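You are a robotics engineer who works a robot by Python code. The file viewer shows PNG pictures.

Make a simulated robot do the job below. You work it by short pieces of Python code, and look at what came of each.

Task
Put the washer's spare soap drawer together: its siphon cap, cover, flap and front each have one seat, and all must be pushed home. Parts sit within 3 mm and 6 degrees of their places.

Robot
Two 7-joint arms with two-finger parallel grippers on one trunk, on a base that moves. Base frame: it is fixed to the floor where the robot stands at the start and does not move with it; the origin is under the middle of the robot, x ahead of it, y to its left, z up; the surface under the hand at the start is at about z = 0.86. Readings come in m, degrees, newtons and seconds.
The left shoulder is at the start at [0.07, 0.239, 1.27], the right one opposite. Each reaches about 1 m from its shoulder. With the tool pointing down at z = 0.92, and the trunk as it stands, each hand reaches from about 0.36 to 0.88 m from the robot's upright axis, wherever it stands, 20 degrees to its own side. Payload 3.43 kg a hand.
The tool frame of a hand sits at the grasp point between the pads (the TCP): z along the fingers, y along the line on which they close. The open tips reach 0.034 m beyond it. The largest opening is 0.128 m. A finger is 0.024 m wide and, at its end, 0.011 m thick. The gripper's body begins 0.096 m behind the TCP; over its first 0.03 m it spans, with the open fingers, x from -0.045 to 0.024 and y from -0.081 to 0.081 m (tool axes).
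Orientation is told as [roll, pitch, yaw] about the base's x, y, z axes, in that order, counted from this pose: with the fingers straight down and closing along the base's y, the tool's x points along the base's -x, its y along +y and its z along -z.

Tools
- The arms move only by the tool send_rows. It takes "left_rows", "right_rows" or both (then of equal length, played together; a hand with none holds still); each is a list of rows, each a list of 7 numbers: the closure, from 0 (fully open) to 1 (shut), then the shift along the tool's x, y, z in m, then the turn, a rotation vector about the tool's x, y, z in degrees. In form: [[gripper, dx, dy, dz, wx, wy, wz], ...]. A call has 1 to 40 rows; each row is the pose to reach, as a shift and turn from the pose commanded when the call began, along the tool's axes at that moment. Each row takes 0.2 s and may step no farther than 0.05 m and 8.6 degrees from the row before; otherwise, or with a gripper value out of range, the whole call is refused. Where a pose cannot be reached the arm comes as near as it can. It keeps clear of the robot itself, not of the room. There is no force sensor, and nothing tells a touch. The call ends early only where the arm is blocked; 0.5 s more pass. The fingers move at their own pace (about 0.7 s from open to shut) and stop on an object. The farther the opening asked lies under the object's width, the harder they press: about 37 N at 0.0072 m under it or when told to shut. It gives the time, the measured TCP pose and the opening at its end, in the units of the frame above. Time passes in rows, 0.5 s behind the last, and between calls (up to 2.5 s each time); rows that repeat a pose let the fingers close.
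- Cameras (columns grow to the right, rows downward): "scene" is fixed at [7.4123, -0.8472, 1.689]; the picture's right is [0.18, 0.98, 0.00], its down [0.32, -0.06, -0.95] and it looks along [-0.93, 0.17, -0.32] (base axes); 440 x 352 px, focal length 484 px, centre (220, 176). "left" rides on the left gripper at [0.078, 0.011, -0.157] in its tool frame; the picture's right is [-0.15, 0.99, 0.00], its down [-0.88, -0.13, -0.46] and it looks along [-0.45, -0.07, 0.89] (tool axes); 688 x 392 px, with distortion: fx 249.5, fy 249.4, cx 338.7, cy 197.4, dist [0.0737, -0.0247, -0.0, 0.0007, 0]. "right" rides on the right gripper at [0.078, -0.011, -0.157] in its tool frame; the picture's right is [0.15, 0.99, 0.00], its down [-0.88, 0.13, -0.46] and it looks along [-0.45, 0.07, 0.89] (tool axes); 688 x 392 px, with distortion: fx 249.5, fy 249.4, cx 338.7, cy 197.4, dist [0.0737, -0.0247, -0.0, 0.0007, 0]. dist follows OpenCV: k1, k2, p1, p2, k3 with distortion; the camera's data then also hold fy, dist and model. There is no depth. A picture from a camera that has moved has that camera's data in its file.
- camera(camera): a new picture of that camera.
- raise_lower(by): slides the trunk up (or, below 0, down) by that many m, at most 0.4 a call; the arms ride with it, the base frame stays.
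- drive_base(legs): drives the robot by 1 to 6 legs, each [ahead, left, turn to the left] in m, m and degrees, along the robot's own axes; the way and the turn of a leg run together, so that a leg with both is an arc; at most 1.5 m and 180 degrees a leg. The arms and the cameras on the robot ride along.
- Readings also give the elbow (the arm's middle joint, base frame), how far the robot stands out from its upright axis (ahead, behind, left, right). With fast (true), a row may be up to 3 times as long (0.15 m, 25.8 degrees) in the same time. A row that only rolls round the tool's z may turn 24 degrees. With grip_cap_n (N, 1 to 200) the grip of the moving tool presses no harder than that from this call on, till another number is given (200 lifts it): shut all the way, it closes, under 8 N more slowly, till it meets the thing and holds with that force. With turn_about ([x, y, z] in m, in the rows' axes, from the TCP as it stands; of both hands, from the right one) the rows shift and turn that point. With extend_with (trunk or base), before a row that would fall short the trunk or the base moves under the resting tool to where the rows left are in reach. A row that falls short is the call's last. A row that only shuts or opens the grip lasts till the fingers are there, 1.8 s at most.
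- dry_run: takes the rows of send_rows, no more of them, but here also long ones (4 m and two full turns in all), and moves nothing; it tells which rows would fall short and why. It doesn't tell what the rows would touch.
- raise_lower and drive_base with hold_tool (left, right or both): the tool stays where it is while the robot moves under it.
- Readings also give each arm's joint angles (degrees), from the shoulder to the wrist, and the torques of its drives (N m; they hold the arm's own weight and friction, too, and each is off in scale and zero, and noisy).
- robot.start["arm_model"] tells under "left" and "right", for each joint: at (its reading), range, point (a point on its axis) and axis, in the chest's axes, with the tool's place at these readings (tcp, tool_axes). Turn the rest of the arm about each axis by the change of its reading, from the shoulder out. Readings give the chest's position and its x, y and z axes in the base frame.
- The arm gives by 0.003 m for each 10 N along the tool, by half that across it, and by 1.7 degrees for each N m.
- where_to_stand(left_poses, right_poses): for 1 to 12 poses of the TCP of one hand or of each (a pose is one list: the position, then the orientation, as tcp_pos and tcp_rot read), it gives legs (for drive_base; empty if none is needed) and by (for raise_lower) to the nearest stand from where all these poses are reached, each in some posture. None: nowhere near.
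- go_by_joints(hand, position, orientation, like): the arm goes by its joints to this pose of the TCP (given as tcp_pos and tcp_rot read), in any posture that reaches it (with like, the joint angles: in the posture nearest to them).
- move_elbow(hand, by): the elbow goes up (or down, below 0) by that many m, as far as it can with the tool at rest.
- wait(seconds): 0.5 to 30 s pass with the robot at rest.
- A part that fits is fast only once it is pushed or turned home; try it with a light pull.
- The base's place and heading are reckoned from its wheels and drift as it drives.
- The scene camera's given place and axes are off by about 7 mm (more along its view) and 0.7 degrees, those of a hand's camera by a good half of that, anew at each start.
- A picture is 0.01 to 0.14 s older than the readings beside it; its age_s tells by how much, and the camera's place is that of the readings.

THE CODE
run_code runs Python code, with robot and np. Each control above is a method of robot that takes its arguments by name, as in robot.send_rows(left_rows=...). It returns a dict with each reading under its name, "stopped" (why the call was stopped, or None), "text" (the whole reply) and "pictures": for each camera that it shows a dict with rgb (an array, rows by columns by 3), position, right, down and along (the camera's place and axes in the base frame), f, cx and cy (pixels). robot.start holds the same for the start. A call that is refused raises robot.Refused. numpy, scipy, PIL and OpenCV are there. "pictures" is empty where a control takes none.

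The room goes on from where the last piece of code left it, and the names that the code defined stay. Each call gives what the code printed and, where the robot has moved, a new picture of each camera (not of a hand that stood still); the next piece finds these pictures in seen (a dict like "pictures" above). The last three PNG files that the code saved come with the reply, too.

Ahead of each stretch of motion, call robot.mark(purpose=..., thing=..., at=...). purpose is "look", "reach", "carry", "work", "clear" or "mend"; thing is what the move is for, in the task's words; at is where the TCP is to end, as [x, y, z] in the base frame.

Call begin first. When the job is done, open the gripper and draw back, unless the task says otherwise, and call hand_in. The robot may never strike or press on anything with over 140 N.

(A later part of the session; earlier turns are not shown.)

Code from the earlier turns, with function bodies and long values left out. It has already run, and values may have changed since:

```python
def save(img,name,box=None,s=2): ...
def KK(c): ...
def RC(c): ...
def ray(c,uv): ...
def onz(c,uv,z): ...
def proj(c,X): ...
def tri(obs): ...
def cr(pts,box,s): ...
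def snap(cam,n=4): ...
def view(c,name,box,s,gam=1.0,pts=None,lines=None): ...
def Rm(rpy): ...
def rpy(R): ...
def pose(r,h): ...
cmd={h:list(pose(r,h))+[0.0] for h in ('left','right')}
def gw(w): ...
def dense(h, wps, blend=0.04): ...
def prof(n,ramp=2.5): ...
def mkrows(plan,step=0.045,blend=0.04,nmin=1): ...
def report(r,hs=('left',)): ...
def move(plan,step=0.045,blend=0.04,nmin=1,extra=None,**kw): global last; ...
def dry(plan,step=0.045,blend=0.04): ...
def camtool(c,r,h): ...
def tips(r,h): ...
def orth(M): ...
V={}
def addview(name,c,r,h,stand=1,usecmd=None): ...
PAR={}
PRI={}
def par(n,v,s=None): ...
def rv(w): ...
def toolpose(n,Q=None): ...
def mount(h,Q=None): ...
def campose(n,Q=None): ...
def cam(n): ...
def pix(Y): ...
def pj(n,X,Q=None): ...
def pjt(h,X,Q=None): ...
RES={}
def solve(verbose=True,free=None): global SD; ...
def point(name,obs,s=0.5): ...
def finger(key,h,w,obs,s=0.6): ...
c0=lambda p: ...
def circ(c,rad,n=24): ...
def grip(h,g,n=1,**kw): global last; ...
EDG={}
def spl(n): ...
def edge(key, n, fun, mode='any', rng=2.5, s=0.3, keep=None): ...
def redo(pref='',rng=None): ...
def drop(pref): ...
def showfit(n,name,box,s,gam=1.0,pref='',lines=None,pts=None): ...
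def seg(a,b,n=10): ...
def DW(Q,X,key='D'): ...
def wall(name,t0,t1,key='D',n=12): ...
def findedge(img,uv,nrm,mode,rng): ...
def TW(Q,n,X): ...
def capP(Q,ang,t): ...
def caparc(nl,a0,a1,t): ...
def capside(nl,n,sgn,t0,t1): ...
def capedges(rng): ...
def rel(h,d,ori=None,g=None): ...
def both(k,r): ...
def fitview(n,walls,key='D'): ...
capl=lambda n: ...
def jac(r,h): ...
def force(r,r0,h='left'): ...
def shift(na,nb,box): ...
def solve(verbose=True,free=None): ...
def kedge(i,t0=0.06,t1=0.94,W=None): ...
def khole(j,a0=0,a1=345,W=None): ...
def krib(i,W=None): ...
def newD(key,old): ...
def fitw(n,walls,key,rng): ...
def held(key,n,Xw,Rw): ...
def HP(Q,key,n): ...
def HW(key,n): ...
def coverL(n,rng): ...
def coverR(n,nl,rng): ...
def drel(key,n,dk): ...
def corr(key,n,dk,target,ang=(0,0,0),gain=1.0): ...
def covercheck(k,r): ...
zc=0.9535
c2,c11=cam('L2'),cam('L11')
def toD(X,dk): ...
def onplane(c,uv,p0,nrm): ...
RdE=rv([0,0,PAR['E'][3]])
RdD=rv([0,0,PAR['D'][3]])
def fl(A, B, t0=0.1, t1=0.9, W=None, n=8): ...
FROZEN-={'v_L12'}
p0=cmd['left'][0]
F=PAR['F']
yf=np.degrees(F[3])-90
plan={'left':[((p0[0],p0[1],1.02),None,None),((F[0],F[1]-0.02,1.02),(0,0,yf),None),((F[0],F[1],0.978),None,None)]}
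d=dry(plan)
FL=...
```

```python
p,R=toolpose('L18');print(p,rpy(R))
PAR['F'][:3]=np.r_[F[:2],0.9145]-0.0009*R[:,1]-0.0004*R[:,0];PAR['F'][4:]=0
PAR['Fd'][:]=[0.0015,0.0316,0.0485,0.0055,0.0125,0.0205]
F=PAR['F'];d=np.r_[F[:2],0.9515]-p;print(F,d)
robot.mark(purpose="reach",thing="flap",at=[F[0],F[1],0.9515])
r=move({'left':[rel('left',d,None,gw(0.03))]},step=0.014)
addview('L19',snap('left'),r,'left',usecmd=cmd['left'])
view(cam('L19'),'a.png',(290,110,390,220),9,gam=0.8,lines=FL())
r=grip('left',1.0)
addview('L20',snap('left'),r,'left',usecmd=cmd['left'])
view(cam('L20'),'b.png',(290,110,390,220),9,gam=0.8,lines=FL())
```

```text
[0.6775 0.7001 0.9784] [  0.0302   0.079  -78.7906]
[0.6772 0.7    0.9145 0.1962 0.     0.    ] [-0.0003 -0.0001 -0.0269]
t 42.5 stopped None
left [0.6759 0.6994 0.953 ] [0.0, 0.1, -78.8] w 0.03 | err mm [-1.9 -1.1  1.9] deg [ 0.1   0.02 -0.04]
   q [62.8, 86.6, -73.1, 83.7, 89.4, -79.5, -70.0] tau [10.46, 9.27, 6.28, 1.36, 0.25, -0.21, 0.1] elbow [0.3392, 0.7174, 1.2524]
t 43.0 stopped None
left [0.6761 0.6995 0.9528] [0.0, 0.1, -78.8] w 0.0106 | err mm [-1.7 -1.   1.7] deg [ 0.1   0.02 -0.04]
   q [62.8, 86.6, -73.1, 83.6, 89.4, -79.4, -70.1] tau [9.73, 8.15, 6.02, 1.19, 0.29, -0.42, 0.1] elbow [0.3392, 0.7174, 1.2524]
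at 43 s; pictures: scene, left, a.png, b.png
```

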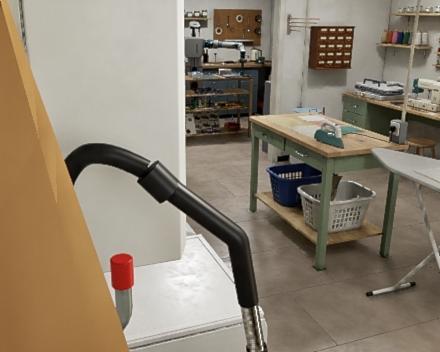

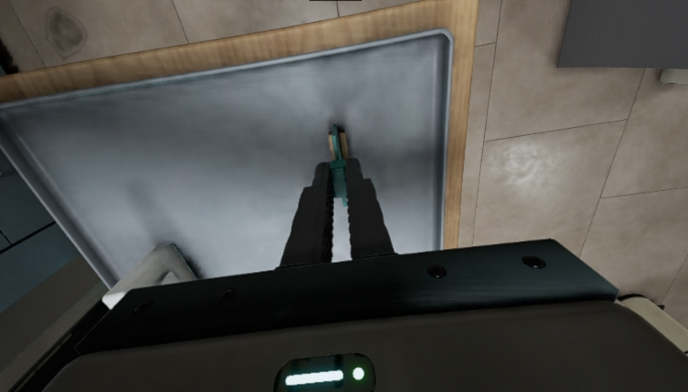

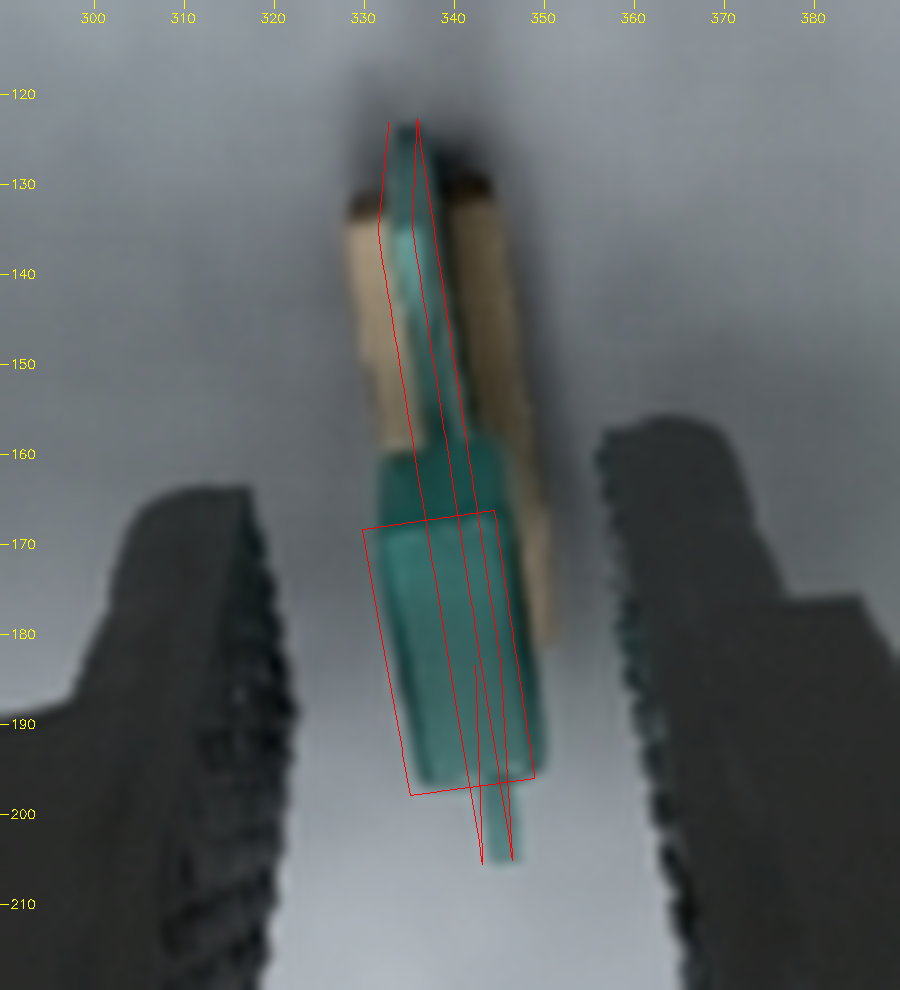

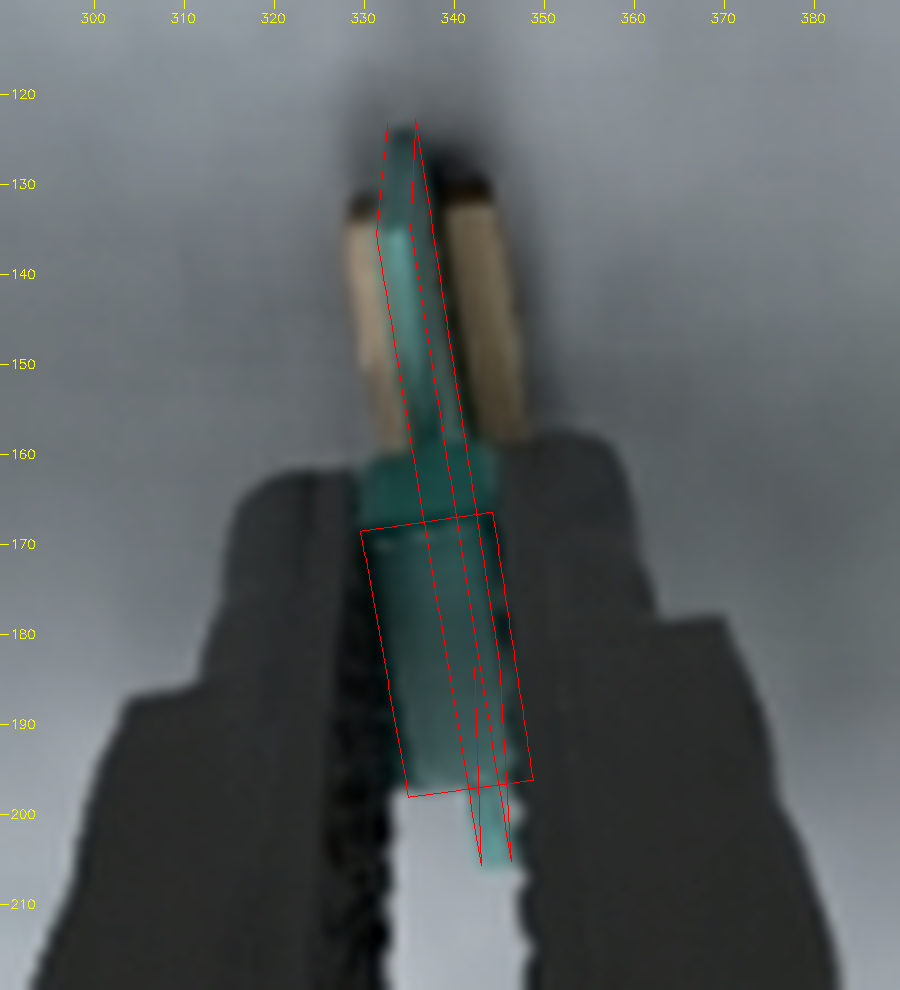

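```python
FROZEN|={'F','Fd','v_L18','v_L19','v_L20','K','KH','v_L11','v_L12','v_L13','v_R13','v_L14','v_R14','v_R11','E','D','Kd'}
newD('G','E');PAR['G'][1]-=0.001
RWc=(('near',0.05,0.35),('far',0.68,0.95),('right',0.05,0.62),('left',0.62,0.95),('div',0.58,0.85))
for rng in (3,1.5):
    fitw('R18',RWc,'G',rng);solve(False,['G','v_R18'])
print(PAR['G'],PAR['E'])
held('FH','L20',PAR['F'][:3],rv([0,0,PAR['F'][3]]));print(PAR['FH'])
ag=0.0688;L_,W_,b1_,a1_=PAR['Dd']
S=DW(PAR,[(ag,b1_/2,0)],'G')[0];yd=np.degrees(PAR['G'][3])-90;p0=cmd['left'][0];print(S,yd)
plan={'left':[((p0[0],p0[1],1.055),None,None),((S[0],S[1]+0.01,1.055),(0,0,yd),None),((S[0],S[1],1.016),None,None)]}
d=dry(plan)
if 'every row is in reach' in d['text']:
    robot.mark(purpose="carry",thing="flap",at=[S[0],S[1],1.016])
    r=move(plan,blend=0.035)
    both('21',r)
    dl=[wall(w,0,1,'G')(PAR) for w in ('near','far','right','left','div','cross')]
    view(cam('L21'),'a.png',(260,40,520,230),4.5,lines=dl+FL(HW('FH','L21')))
    view(cam('R21'),'b.png',(450,30,660,170),5.5,lines=dl+FL(HW('FH','L21')))
```

```text
[ 0.62   -0.0616  0.9153  0.1469 -0.0004 -0.0001] [ 0.62   -0.0605  0.9153  0.1469 -0.0005 -0.0001]
[-0.0005  0.0003  0.0376  0.      0.      0.    ]
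[ 0.6831 -0.0179  0.9153] -81.58174720730301
22 rows: every row is in reach
t 48.9 stopped None
left [ 0.6821 -0.018   1.0174] [-0.1, 0.1, -81.4] w 0.0106 | err mm [-1.  -0.1  1.4] deg [0.08 0.11 0.18]
   q [81.2, 16.4, -79.2, 92.5, 81.7, -98.6, 5.1] tau [25.21, -1.7, 6.62, 1.95, 0.29, -0.42, -0.04] elbow [0.6224, 0.3143, 1.2108]
at 49 s; pictures: scene, left, a.png, b.png
```

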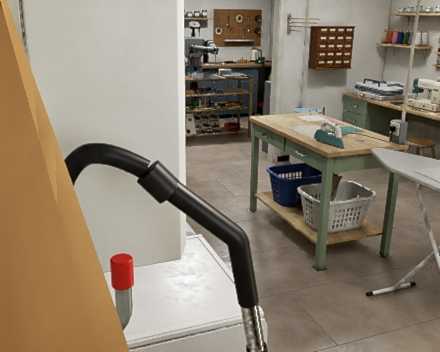

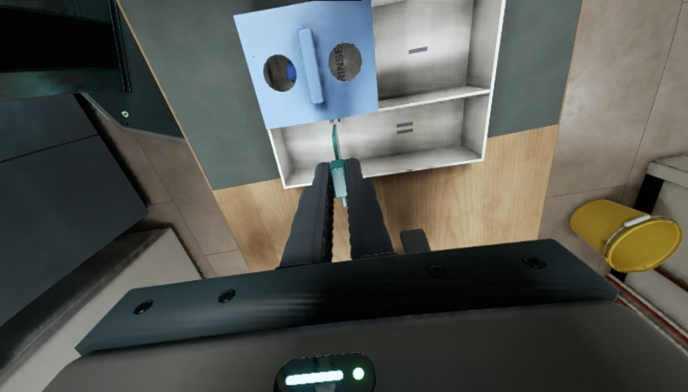

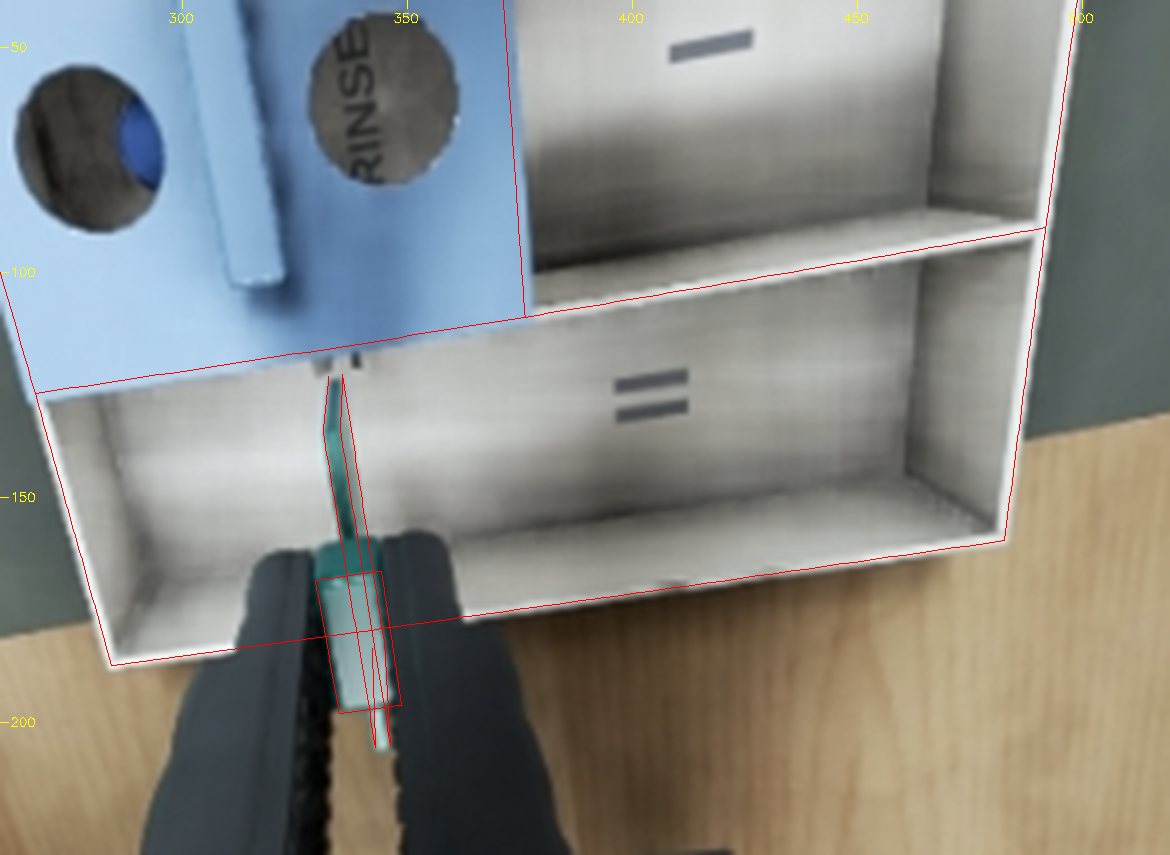

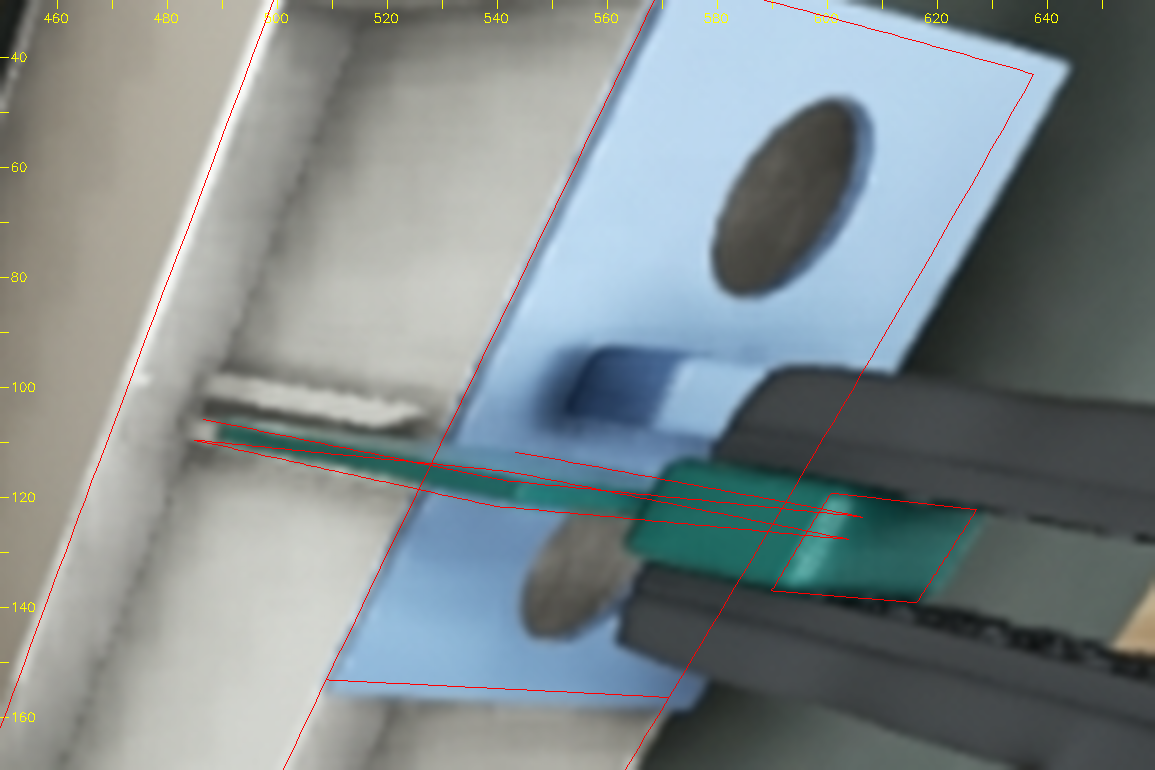

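```python
def kseat(dk): return lambda Q,X:DW(Q,np.array(X)+[Q['Dd'][3]/2,(Q['Dd'][1]+Q['Dd'][2])/2,0.0033],dk)
LWf=(('far',0.05,0.7),('right',0.03,0.2),('div',0.56,0.95),('near',0.03,0.38))
def fitL(n,dk,rng,rr=(0.47,0.97)):
    fitw(n,LWf,dk,rng);edge(dk+'right2',n,wall('right',rr[0],rr[1],dk),'ridge',rng)
for rng in (3,1.5):
    fitw('R21',RWc,'G',rng);fitL('L21','G',rng);solve(False,['G','v_R18','v_R21','v_L21'])
x,a,Rd=drel('FH','L21','G');print(x,a,'bottom',toD(HW('FH','L21')(PAR,[(0,0,-0.0485)])[0],'G'),'target',ag,b1_/2)
print({k_:round(float(np.sqrt(np.mean(np.ravel(f(PAR))**2))),2) for k_,f in RES.items() if k_.endswith('21')})
gr=lambda dk:[DW(PAR,[(ag+s*0.0022,b,-0.009),(ag+s*0.0022,b,-0.05)],dk) for s in (1,-1) for b in (0.0055,0.0626)]
view(cam('L21'),'a.png',(305,105,375,215),10,lines=FL(HW('FH','L21')))
view(cam('L21'),'c.png',(305,105,375,215),10)
view(cam('R21'),'b.png',(470,85,640,145),8,lines=FL(HW('FH','L21')))
```

```text
[0.0684 0.0334 0.0648] [0.0289 0.0619 0.1843] bottom [0.0683 0.0334 0.0163] target 0.0688 0.03404685217049501
{'Gnear@R21': 0.13, 'Gfar@R21': 0.13, 'Gright@R21': 0.38, 'Gleft@R21': 0.23, 'Gdiv@R21': 0.27, 'Gfar@L21': 0.16, 'Gright@L21': 0.21, 'Gdiv@L21': 0.14, 'Gnear@L21': 0.16, 'Gright2@L21': 0.34}
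at 49 s; pictures: a.png, c.png, b.png
```

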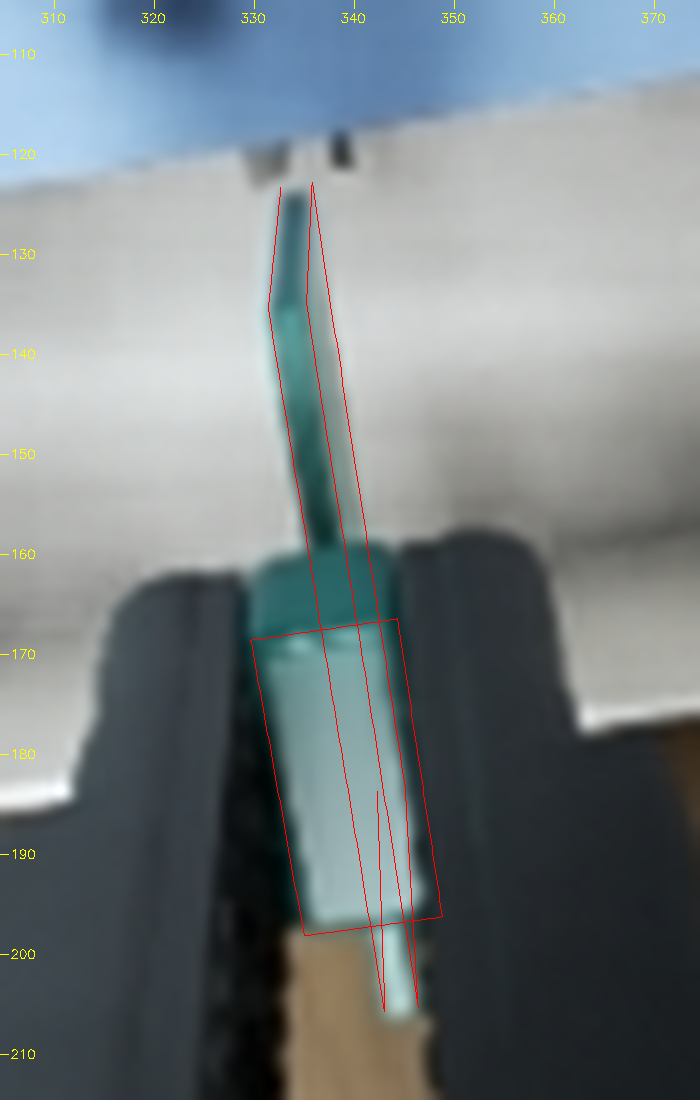

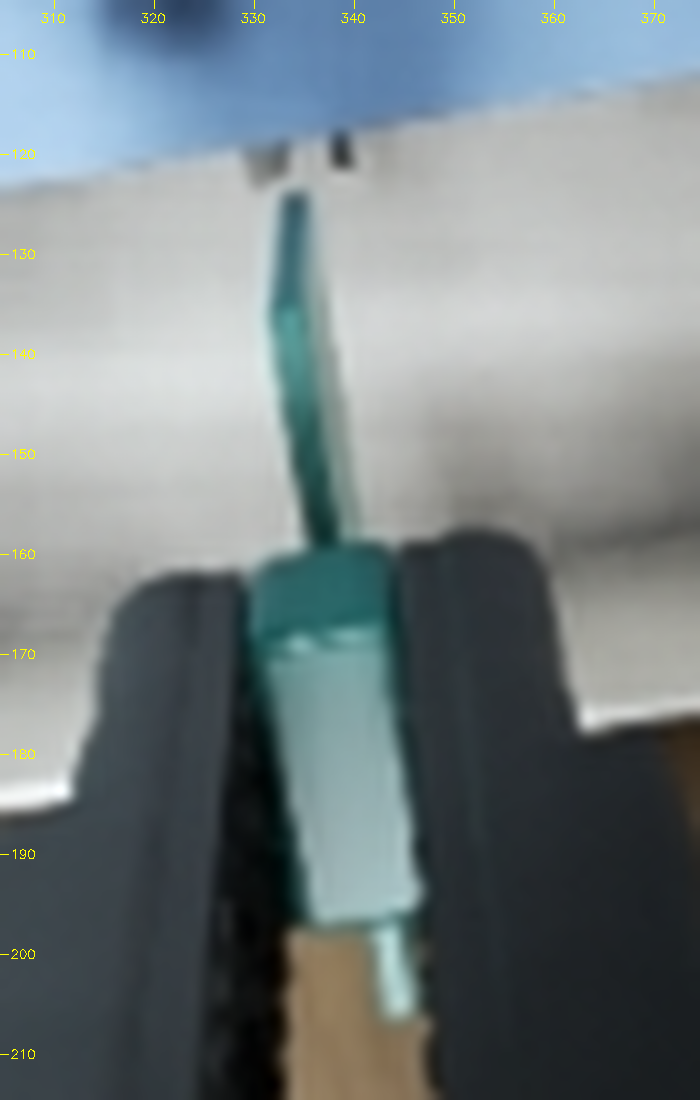

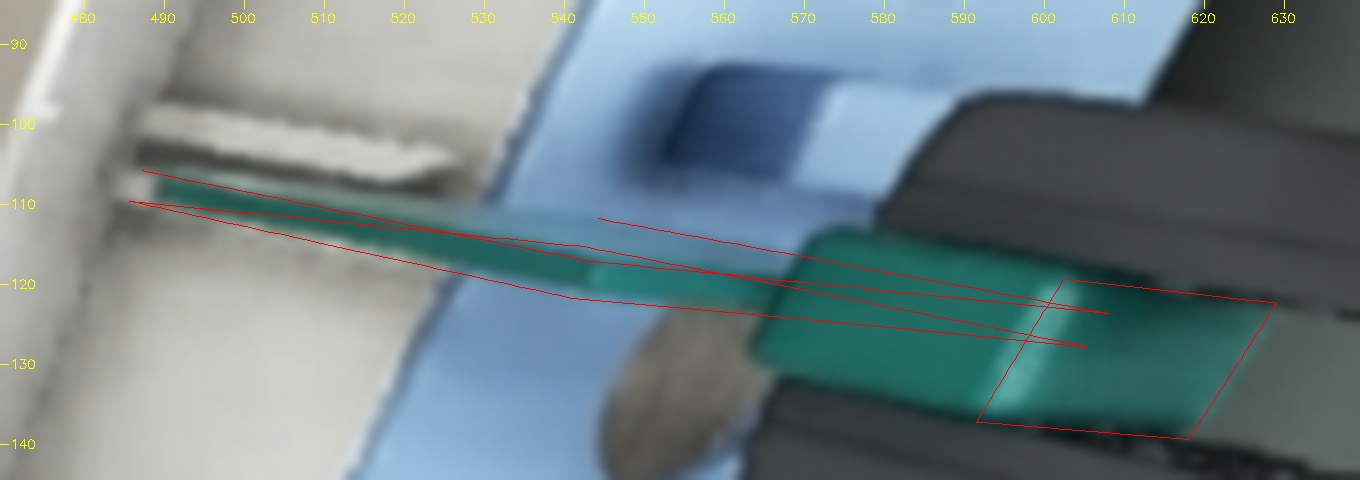

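```python
def fpt(key,n,nl,loc,uv,s=0.5):
    RES[key+'@'+n]=lambda Q:(pj(n,HW('FH',nl)(Q,[(0,loc[0]*Q['Fd'][1],loc[1])]),Q)[0]-uv)/s
PRI['FH']=(PAR['FH'].copy(),np.array([0.003,0.003,0.003,0.006,0.006,0.006]))
fpt('Fp1','L21','L21',(1,0),(333.3,135.4));fpt('Fp2','L21','L21',(-1,0),(344.6,206.3));fpt('Fp3','R21','L21',(-1,0),(543.5,119.0))
solve(False,['FH']);print(PAR['FH'],[RES[k](PAR) for k in ('Fp1@L21','Fp2@L21','Fp3@R21')])
x,a,Rd=drel('FH','L21','G');print(x,a)
hF=0.049
w=corr('FH','L21','G',[ag,b1_/2,hF+0.005],gain=0.7);print(w[0]-cmd['left'][0])
robot.mark(purpose="carry",thing="flap",at=list(w[0]))
r=move({'left':[w]},step=0.006);r22=r
both('22',r)
for rng in (3,1.5):
    fitw('R22',RWc,'G',rng);fitL('L22','G',rng);solve(False,['v_R22','v_L22'])
x,a,Rd=drel('FH','L22','G');print(x,a,'bottom',toD(HW('FH','L22')(PAR,[(0,0,-hF)])[0],'G'),'target',ag,b1_/2)
view(cam('L22'),'a.png',(305,105,375,215),10,lines=FL(HW('FH','L22')))
view(cam('R22'),'b.png',(455,85,625,145),8,lines=FL(HW('FH','L22')))
```

```text
[-0.0007  0.0001  0.0367 -0.     -0.0007  0.0026] [array([-0.3878,  0.4037]), array([-0.4267, -0.4225]), array([-0.0824,  0.6165])]
[0.0682 0.0333 0.0656] [-0.0114  0.0619  0.0327]
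[ 0.0005  0.0008 -0.0116]
t 49.8 stopped None
left [ 0.6828 -0.0162  1.0052] [-0.1, 0.1, -81.4] w 0.0106 | err mm [-0.8  0.8  0.8] deg [0.07 0.16 0.2 ]
   q [80.2, 16.4, -79.7, 92.5, 80.8, -97.8, 4.9] tau [24.81, -2.09, 6.59, 2.22, 0.22, -0.25, 0.11] elbow [0.6231, 0.3182, 1.2048]
[0.0681 0.0336 0.0534] [-0.0348  0.0625  0.0248] bottom [0.0681 0.0336 0.0044] target 0.0688 0.03404685217049501
at 50 s; pictures: scene, left, a.png, b.png
```

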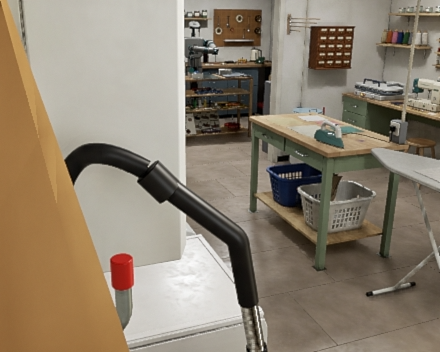

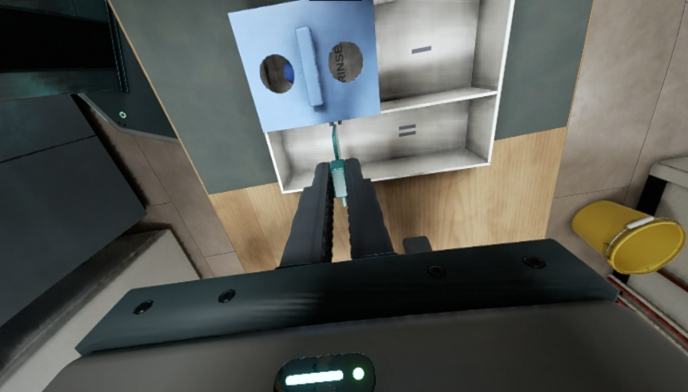

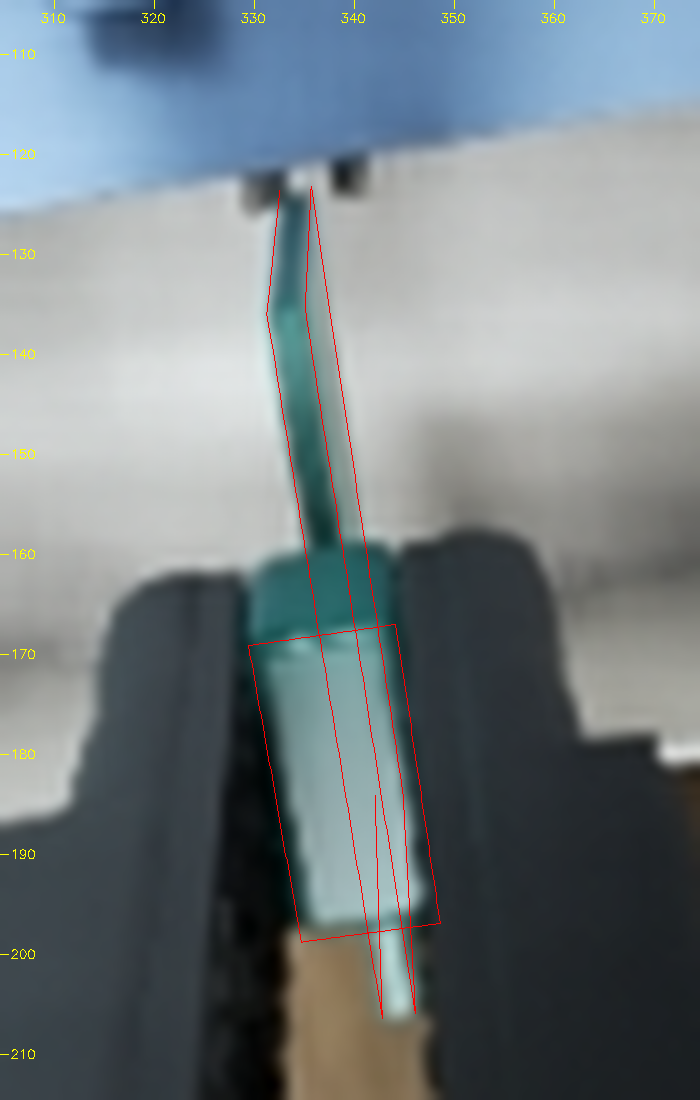

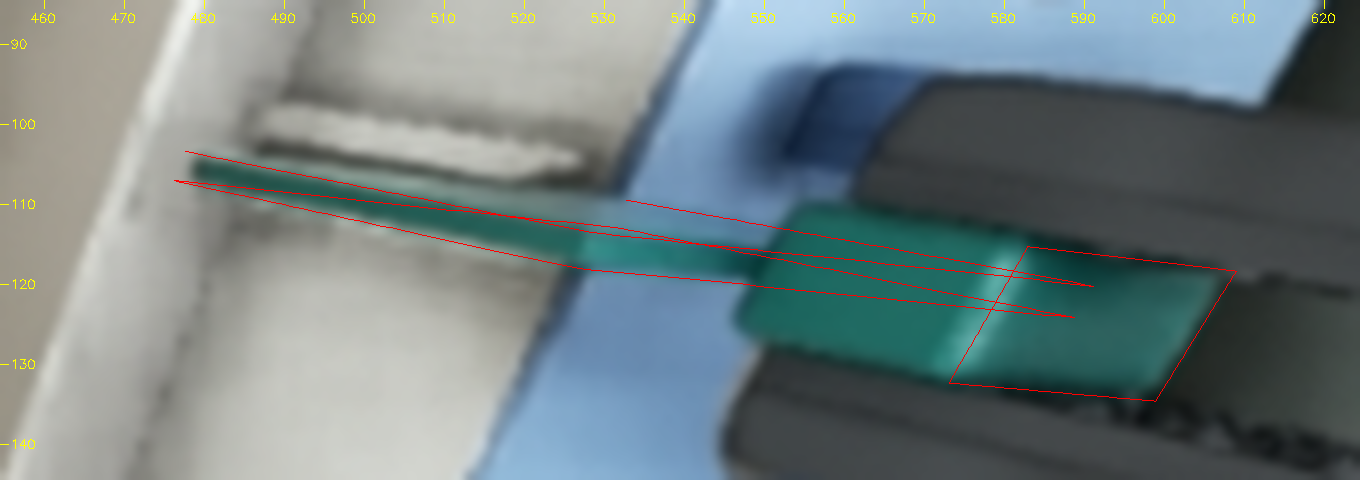

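```python
w=corr('FH','L22','G',[ag,b1_/2,hF-0.014],gain=0.0);print(w[0]-cmd['left'][0])
w0=(np.r_[w[0][:2],cmd['left'][0][2]-0.001],None,None)
robot.mark(purpose="carry",thing="flap",at=list(w[0]))
r=move({'left':[w0,w]},step=0.004,blend=0.001);print('force',force(r,r22))
def flapcheck(k,r):
    both(k,r);nl,nr='L'+k,'R'+k
    for n in (nl,nr): PRI['v_'+n]=(np.zeros(6),np.r_[[0.0015]*3,[np.radians(0.2)]*3])
    for rng in (3,1.5):
        fitw(nr,RWc,'G',rng);fitL(nl,'G',rng,(0.52,0.97));solve(False,['v_'+nl,'v_'+nr])
    x,a,Rd=drel('FH',nl,'G');print('flap top in drawer',x,a,'target',ag,b1_/2)
    view(cam(nl),'a.png',(285,105,395,225),9,lines=FL(HW('FH',nl)))
    view(cam(nr),'b.png',(435,75,605,145),8,lines=FL(HW('FH',nl)))
    for k_ in [k_ for k_ in RES if k_.endswith('@'+nl) or k_.endswith('@'+nr)]: RES.pop(k_);EDG.pop(k_)
    FROZEN.update(['v_'+nl,'v_'+nr])
flapcheck('23',r)
```

```text
[ 0.0006  0.0005 -0.0184]
t 51.8 stopped None
left [ 0.6833 -0.017   0.9856] [0.0, 0.1, -81.4] w 0.0106 | err mm [-0.9 -0.5 -0.4] deg [0.08 0.06 0.2 ]
   q [78.7, 16.6, -80.5, 92.3, 79.0, -96.4, 4.4] tau [24.37, -2.32, 5.93, 2.34, 0.08, -0.24, 0.09] elbow [0.6183, 0.3176, 1.1922]
force [-0.3485  0.1312  1.2714]
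flap top in drawer [0.0692 0.034  0.0341] [-0.0944 -0.0949 -0.0439] target 0.0688 0.03404685217049501
at 52 s; pictures: scene, left, a.png, b.png
```

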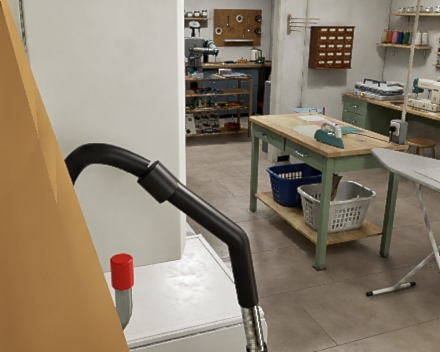

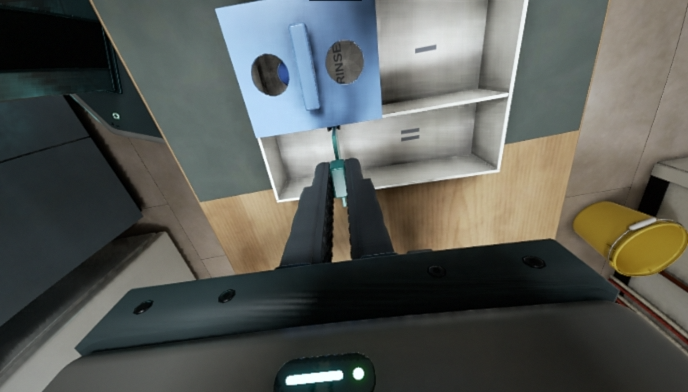

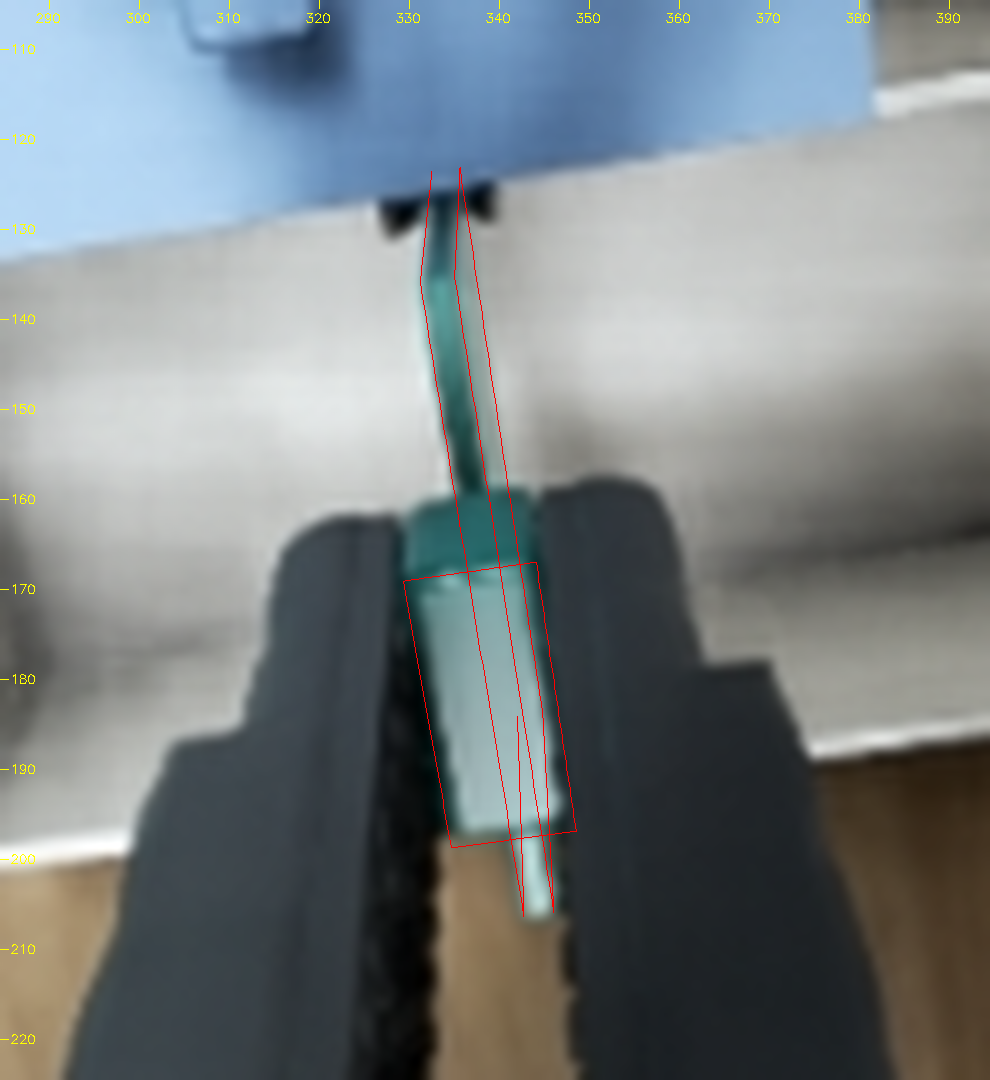

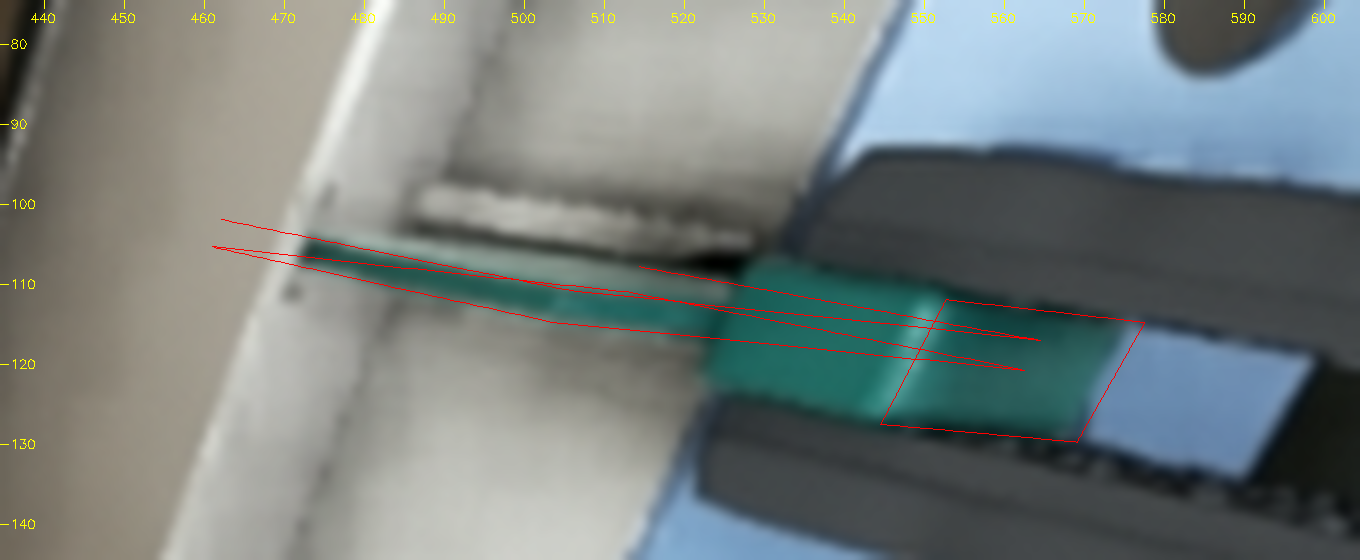

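```python
p0=cmd['left'][0]
robot.mark(purpose="work",thing="flap",at=[p0[0],p0[1],p0[2]-0.036])
r=move({'left':[rel('left',(-0.0002,0,-0.042))]},step=0.007);print('force',force(r,r22))
flapcheck('24',r)
```

```text
t 53.9 stopped None
left [ 0.6818 -0.0163  0.9508] [0.2, 0.1, -81.5] w 0.0106 | err mm [-2.2  0.2  6.8] deg [ 0.11 -0.14  0.1 ]
   q [76.7, 16.5, -82.8, 91.2, 76.8, -93.5, 3.8] tau [19.92, -1.45, 4.27, 1.99, 0.21, 0.17, -0.01] elbow [0.616, 0.3172, 1.177]
force [-0.235   1.5226  8.5295]
flap top in drawer [ 0.0691  0.0344 -0.0018] [-0.033  -0.2952 -0.1134] target 0.0688 0.03404685217049501
at 54 s; pictures: scene, left, a.png, b.png
```

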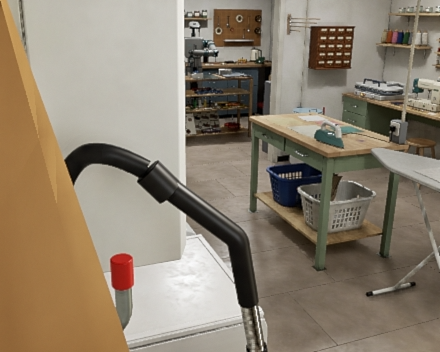

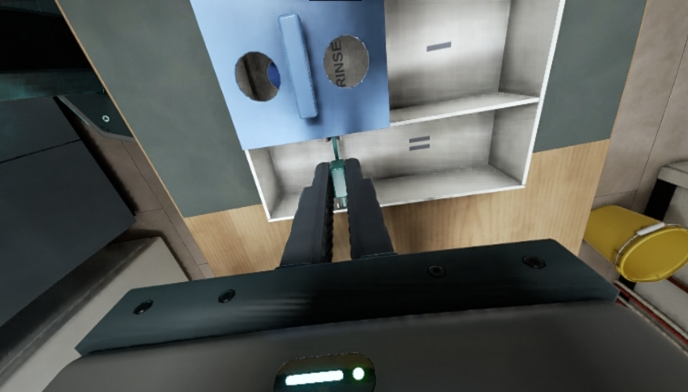

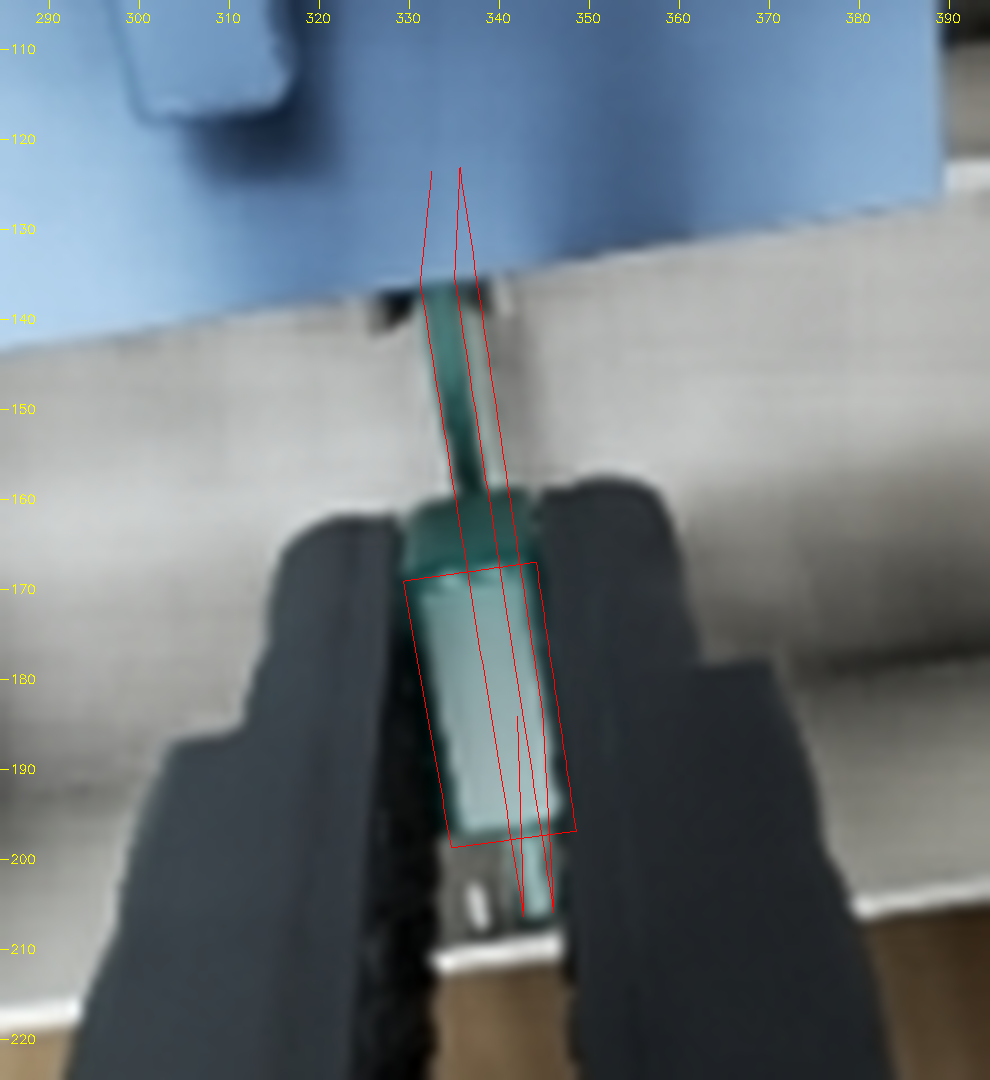

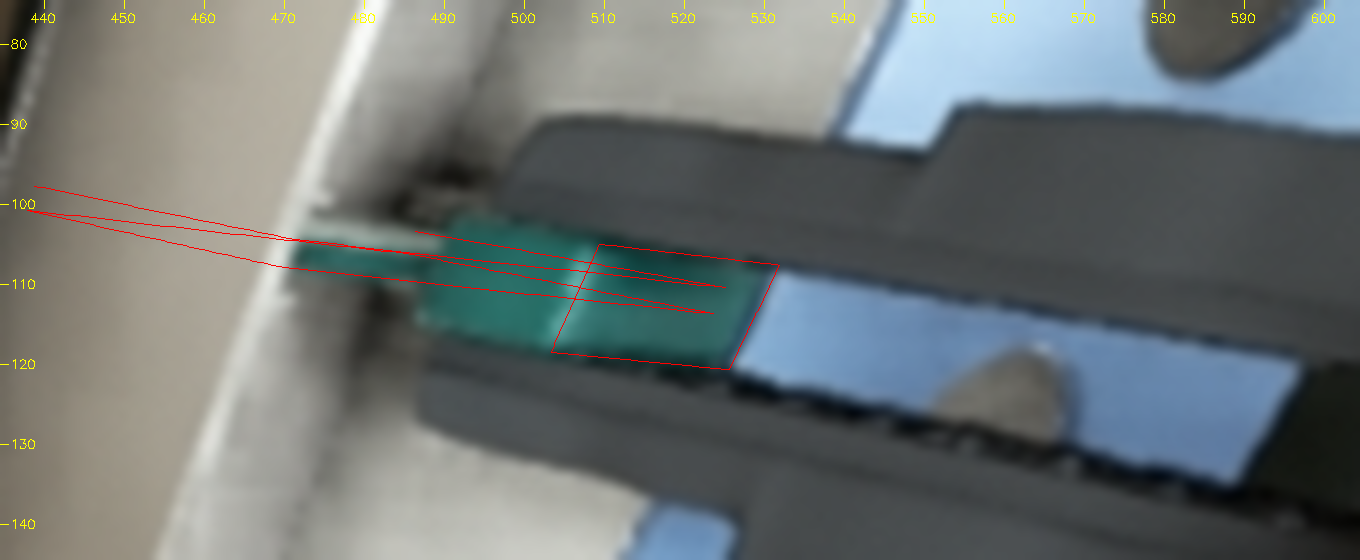

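```python
zc=0.9503
r=move({'left':[rel('left',(0,0,-0.004))]},step=0.003);print('force',force(r,r22))
flapcheck('25',r)
p0=cmd['left'][0]
robot.mark(purpose="work",thing="flap",at=[p0[0],p0[1],zc+0.004])
r=move({'left':[((p0[0],p0[1],zc+0.004),None,None)]},step=0.006);print('force',force(r,r22))
both('26',r);FROZEN.update(['v_L26','v_R26'])
for n in ('R22','R25','R26'):
    print(n,'near',shift('R18',n,(490,2,530,30)),'far',shift('R18',n,(505,205,545,245)),'bg',shift('R18',n,(575,205,640,255)),'bg2',shift('R18',n,(380,245,420,275)))
print('L flap',shift('L25','L26',(330,150,350,200)),'L near corner',shift('L25','L26',(255,200,285,230)),'L far',shift('L25','L26',(510,170,540,200)),'cover',shift('L25','L26',(230,45,285,105)),'mat',shift('L25','L26',(170,195,215,230)),shift('L25','L26',(590,125,630,160)))
view(cam('L26'),'c.png',(180,0,620,260),3)
```

```text
t 54.6 stopped None
left [ 0.6815 -0.0163  0.9508] [0.6, 0.1, -81.4] w 0.0106 | err mm [-2.5  0.2 10.8] deg [ 0.17 -0.54  0.2 ]
   q [76.7, 16.5, -82.9, 91.2, 76.6, -93.5, 3.8] tau [15.69, -1.97, 2.03, 1.22, 0.24, 0.53, 0.13] elbow [0.616, 0.3172, 1.177]
force [-0.4815  3.0584 16.395 ]
flap top in drawer [ 0.0689  0.0343 -0.0019] [-0.0617 -0.4925 -0.089 ] target 0.0688 0.03404685217049501
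t 55.9 stopped None
left [ 0.6837 -0.0169  0.9551] [0.1, 0.1, -81.5] w 0.0106 | err mm [-0.3 -0.4  0.8] deg [ 0.1  -0.04  0.1 ]
   q [77.0, 16.7, -82.4, 91.7, 77.2, -94.0, 4.0] tau [25.72, -1.8, 6.5, 2.93, 0.36, -0.42, -0.06] elbow [0.6182, 0.3186, 1.1792]
force [ 0.8332 -0.7595 -1.6421]
R22 near (array([1.  , 0.58]), 0.993) far (array([0.47, 0.09]), 0.997) bg (array([-0.06, -0.12]), 0.999) bg2 (array([ 0.64, -0.14]), 0.999)
R25 near (array([-0.52,  2.25]), 0.991) far (array([-0.26,  0.3 ]), 0.994) bg (array([-0.87, -0.27]), 0.906) bg2 (array([ 0.27, -0.14]), 0.999)
R26 near (array([0.27, 1.39]), 0.99) far (array([ 0.26, -0.02]), 0.998) bg (array([-0.33, -0.23]), 0.996) bg2 (array([ 0.61, -0.32]), 0.999)
L flap (array([ 0.03, -0.04]), 0.998) L near corner (array([ 1.52, -3.17]), 0.992) L far (array([-3.38, -2.28]), 0.996) cover (array([ 2.1 , -0.47]), 0.992) mat (array([ 3.01, -3.01]), 0.997) (array([-3.56, -1.25]), 0.997)
at 56 s; pictures: scene, left, a.png, b.png, c.png
```

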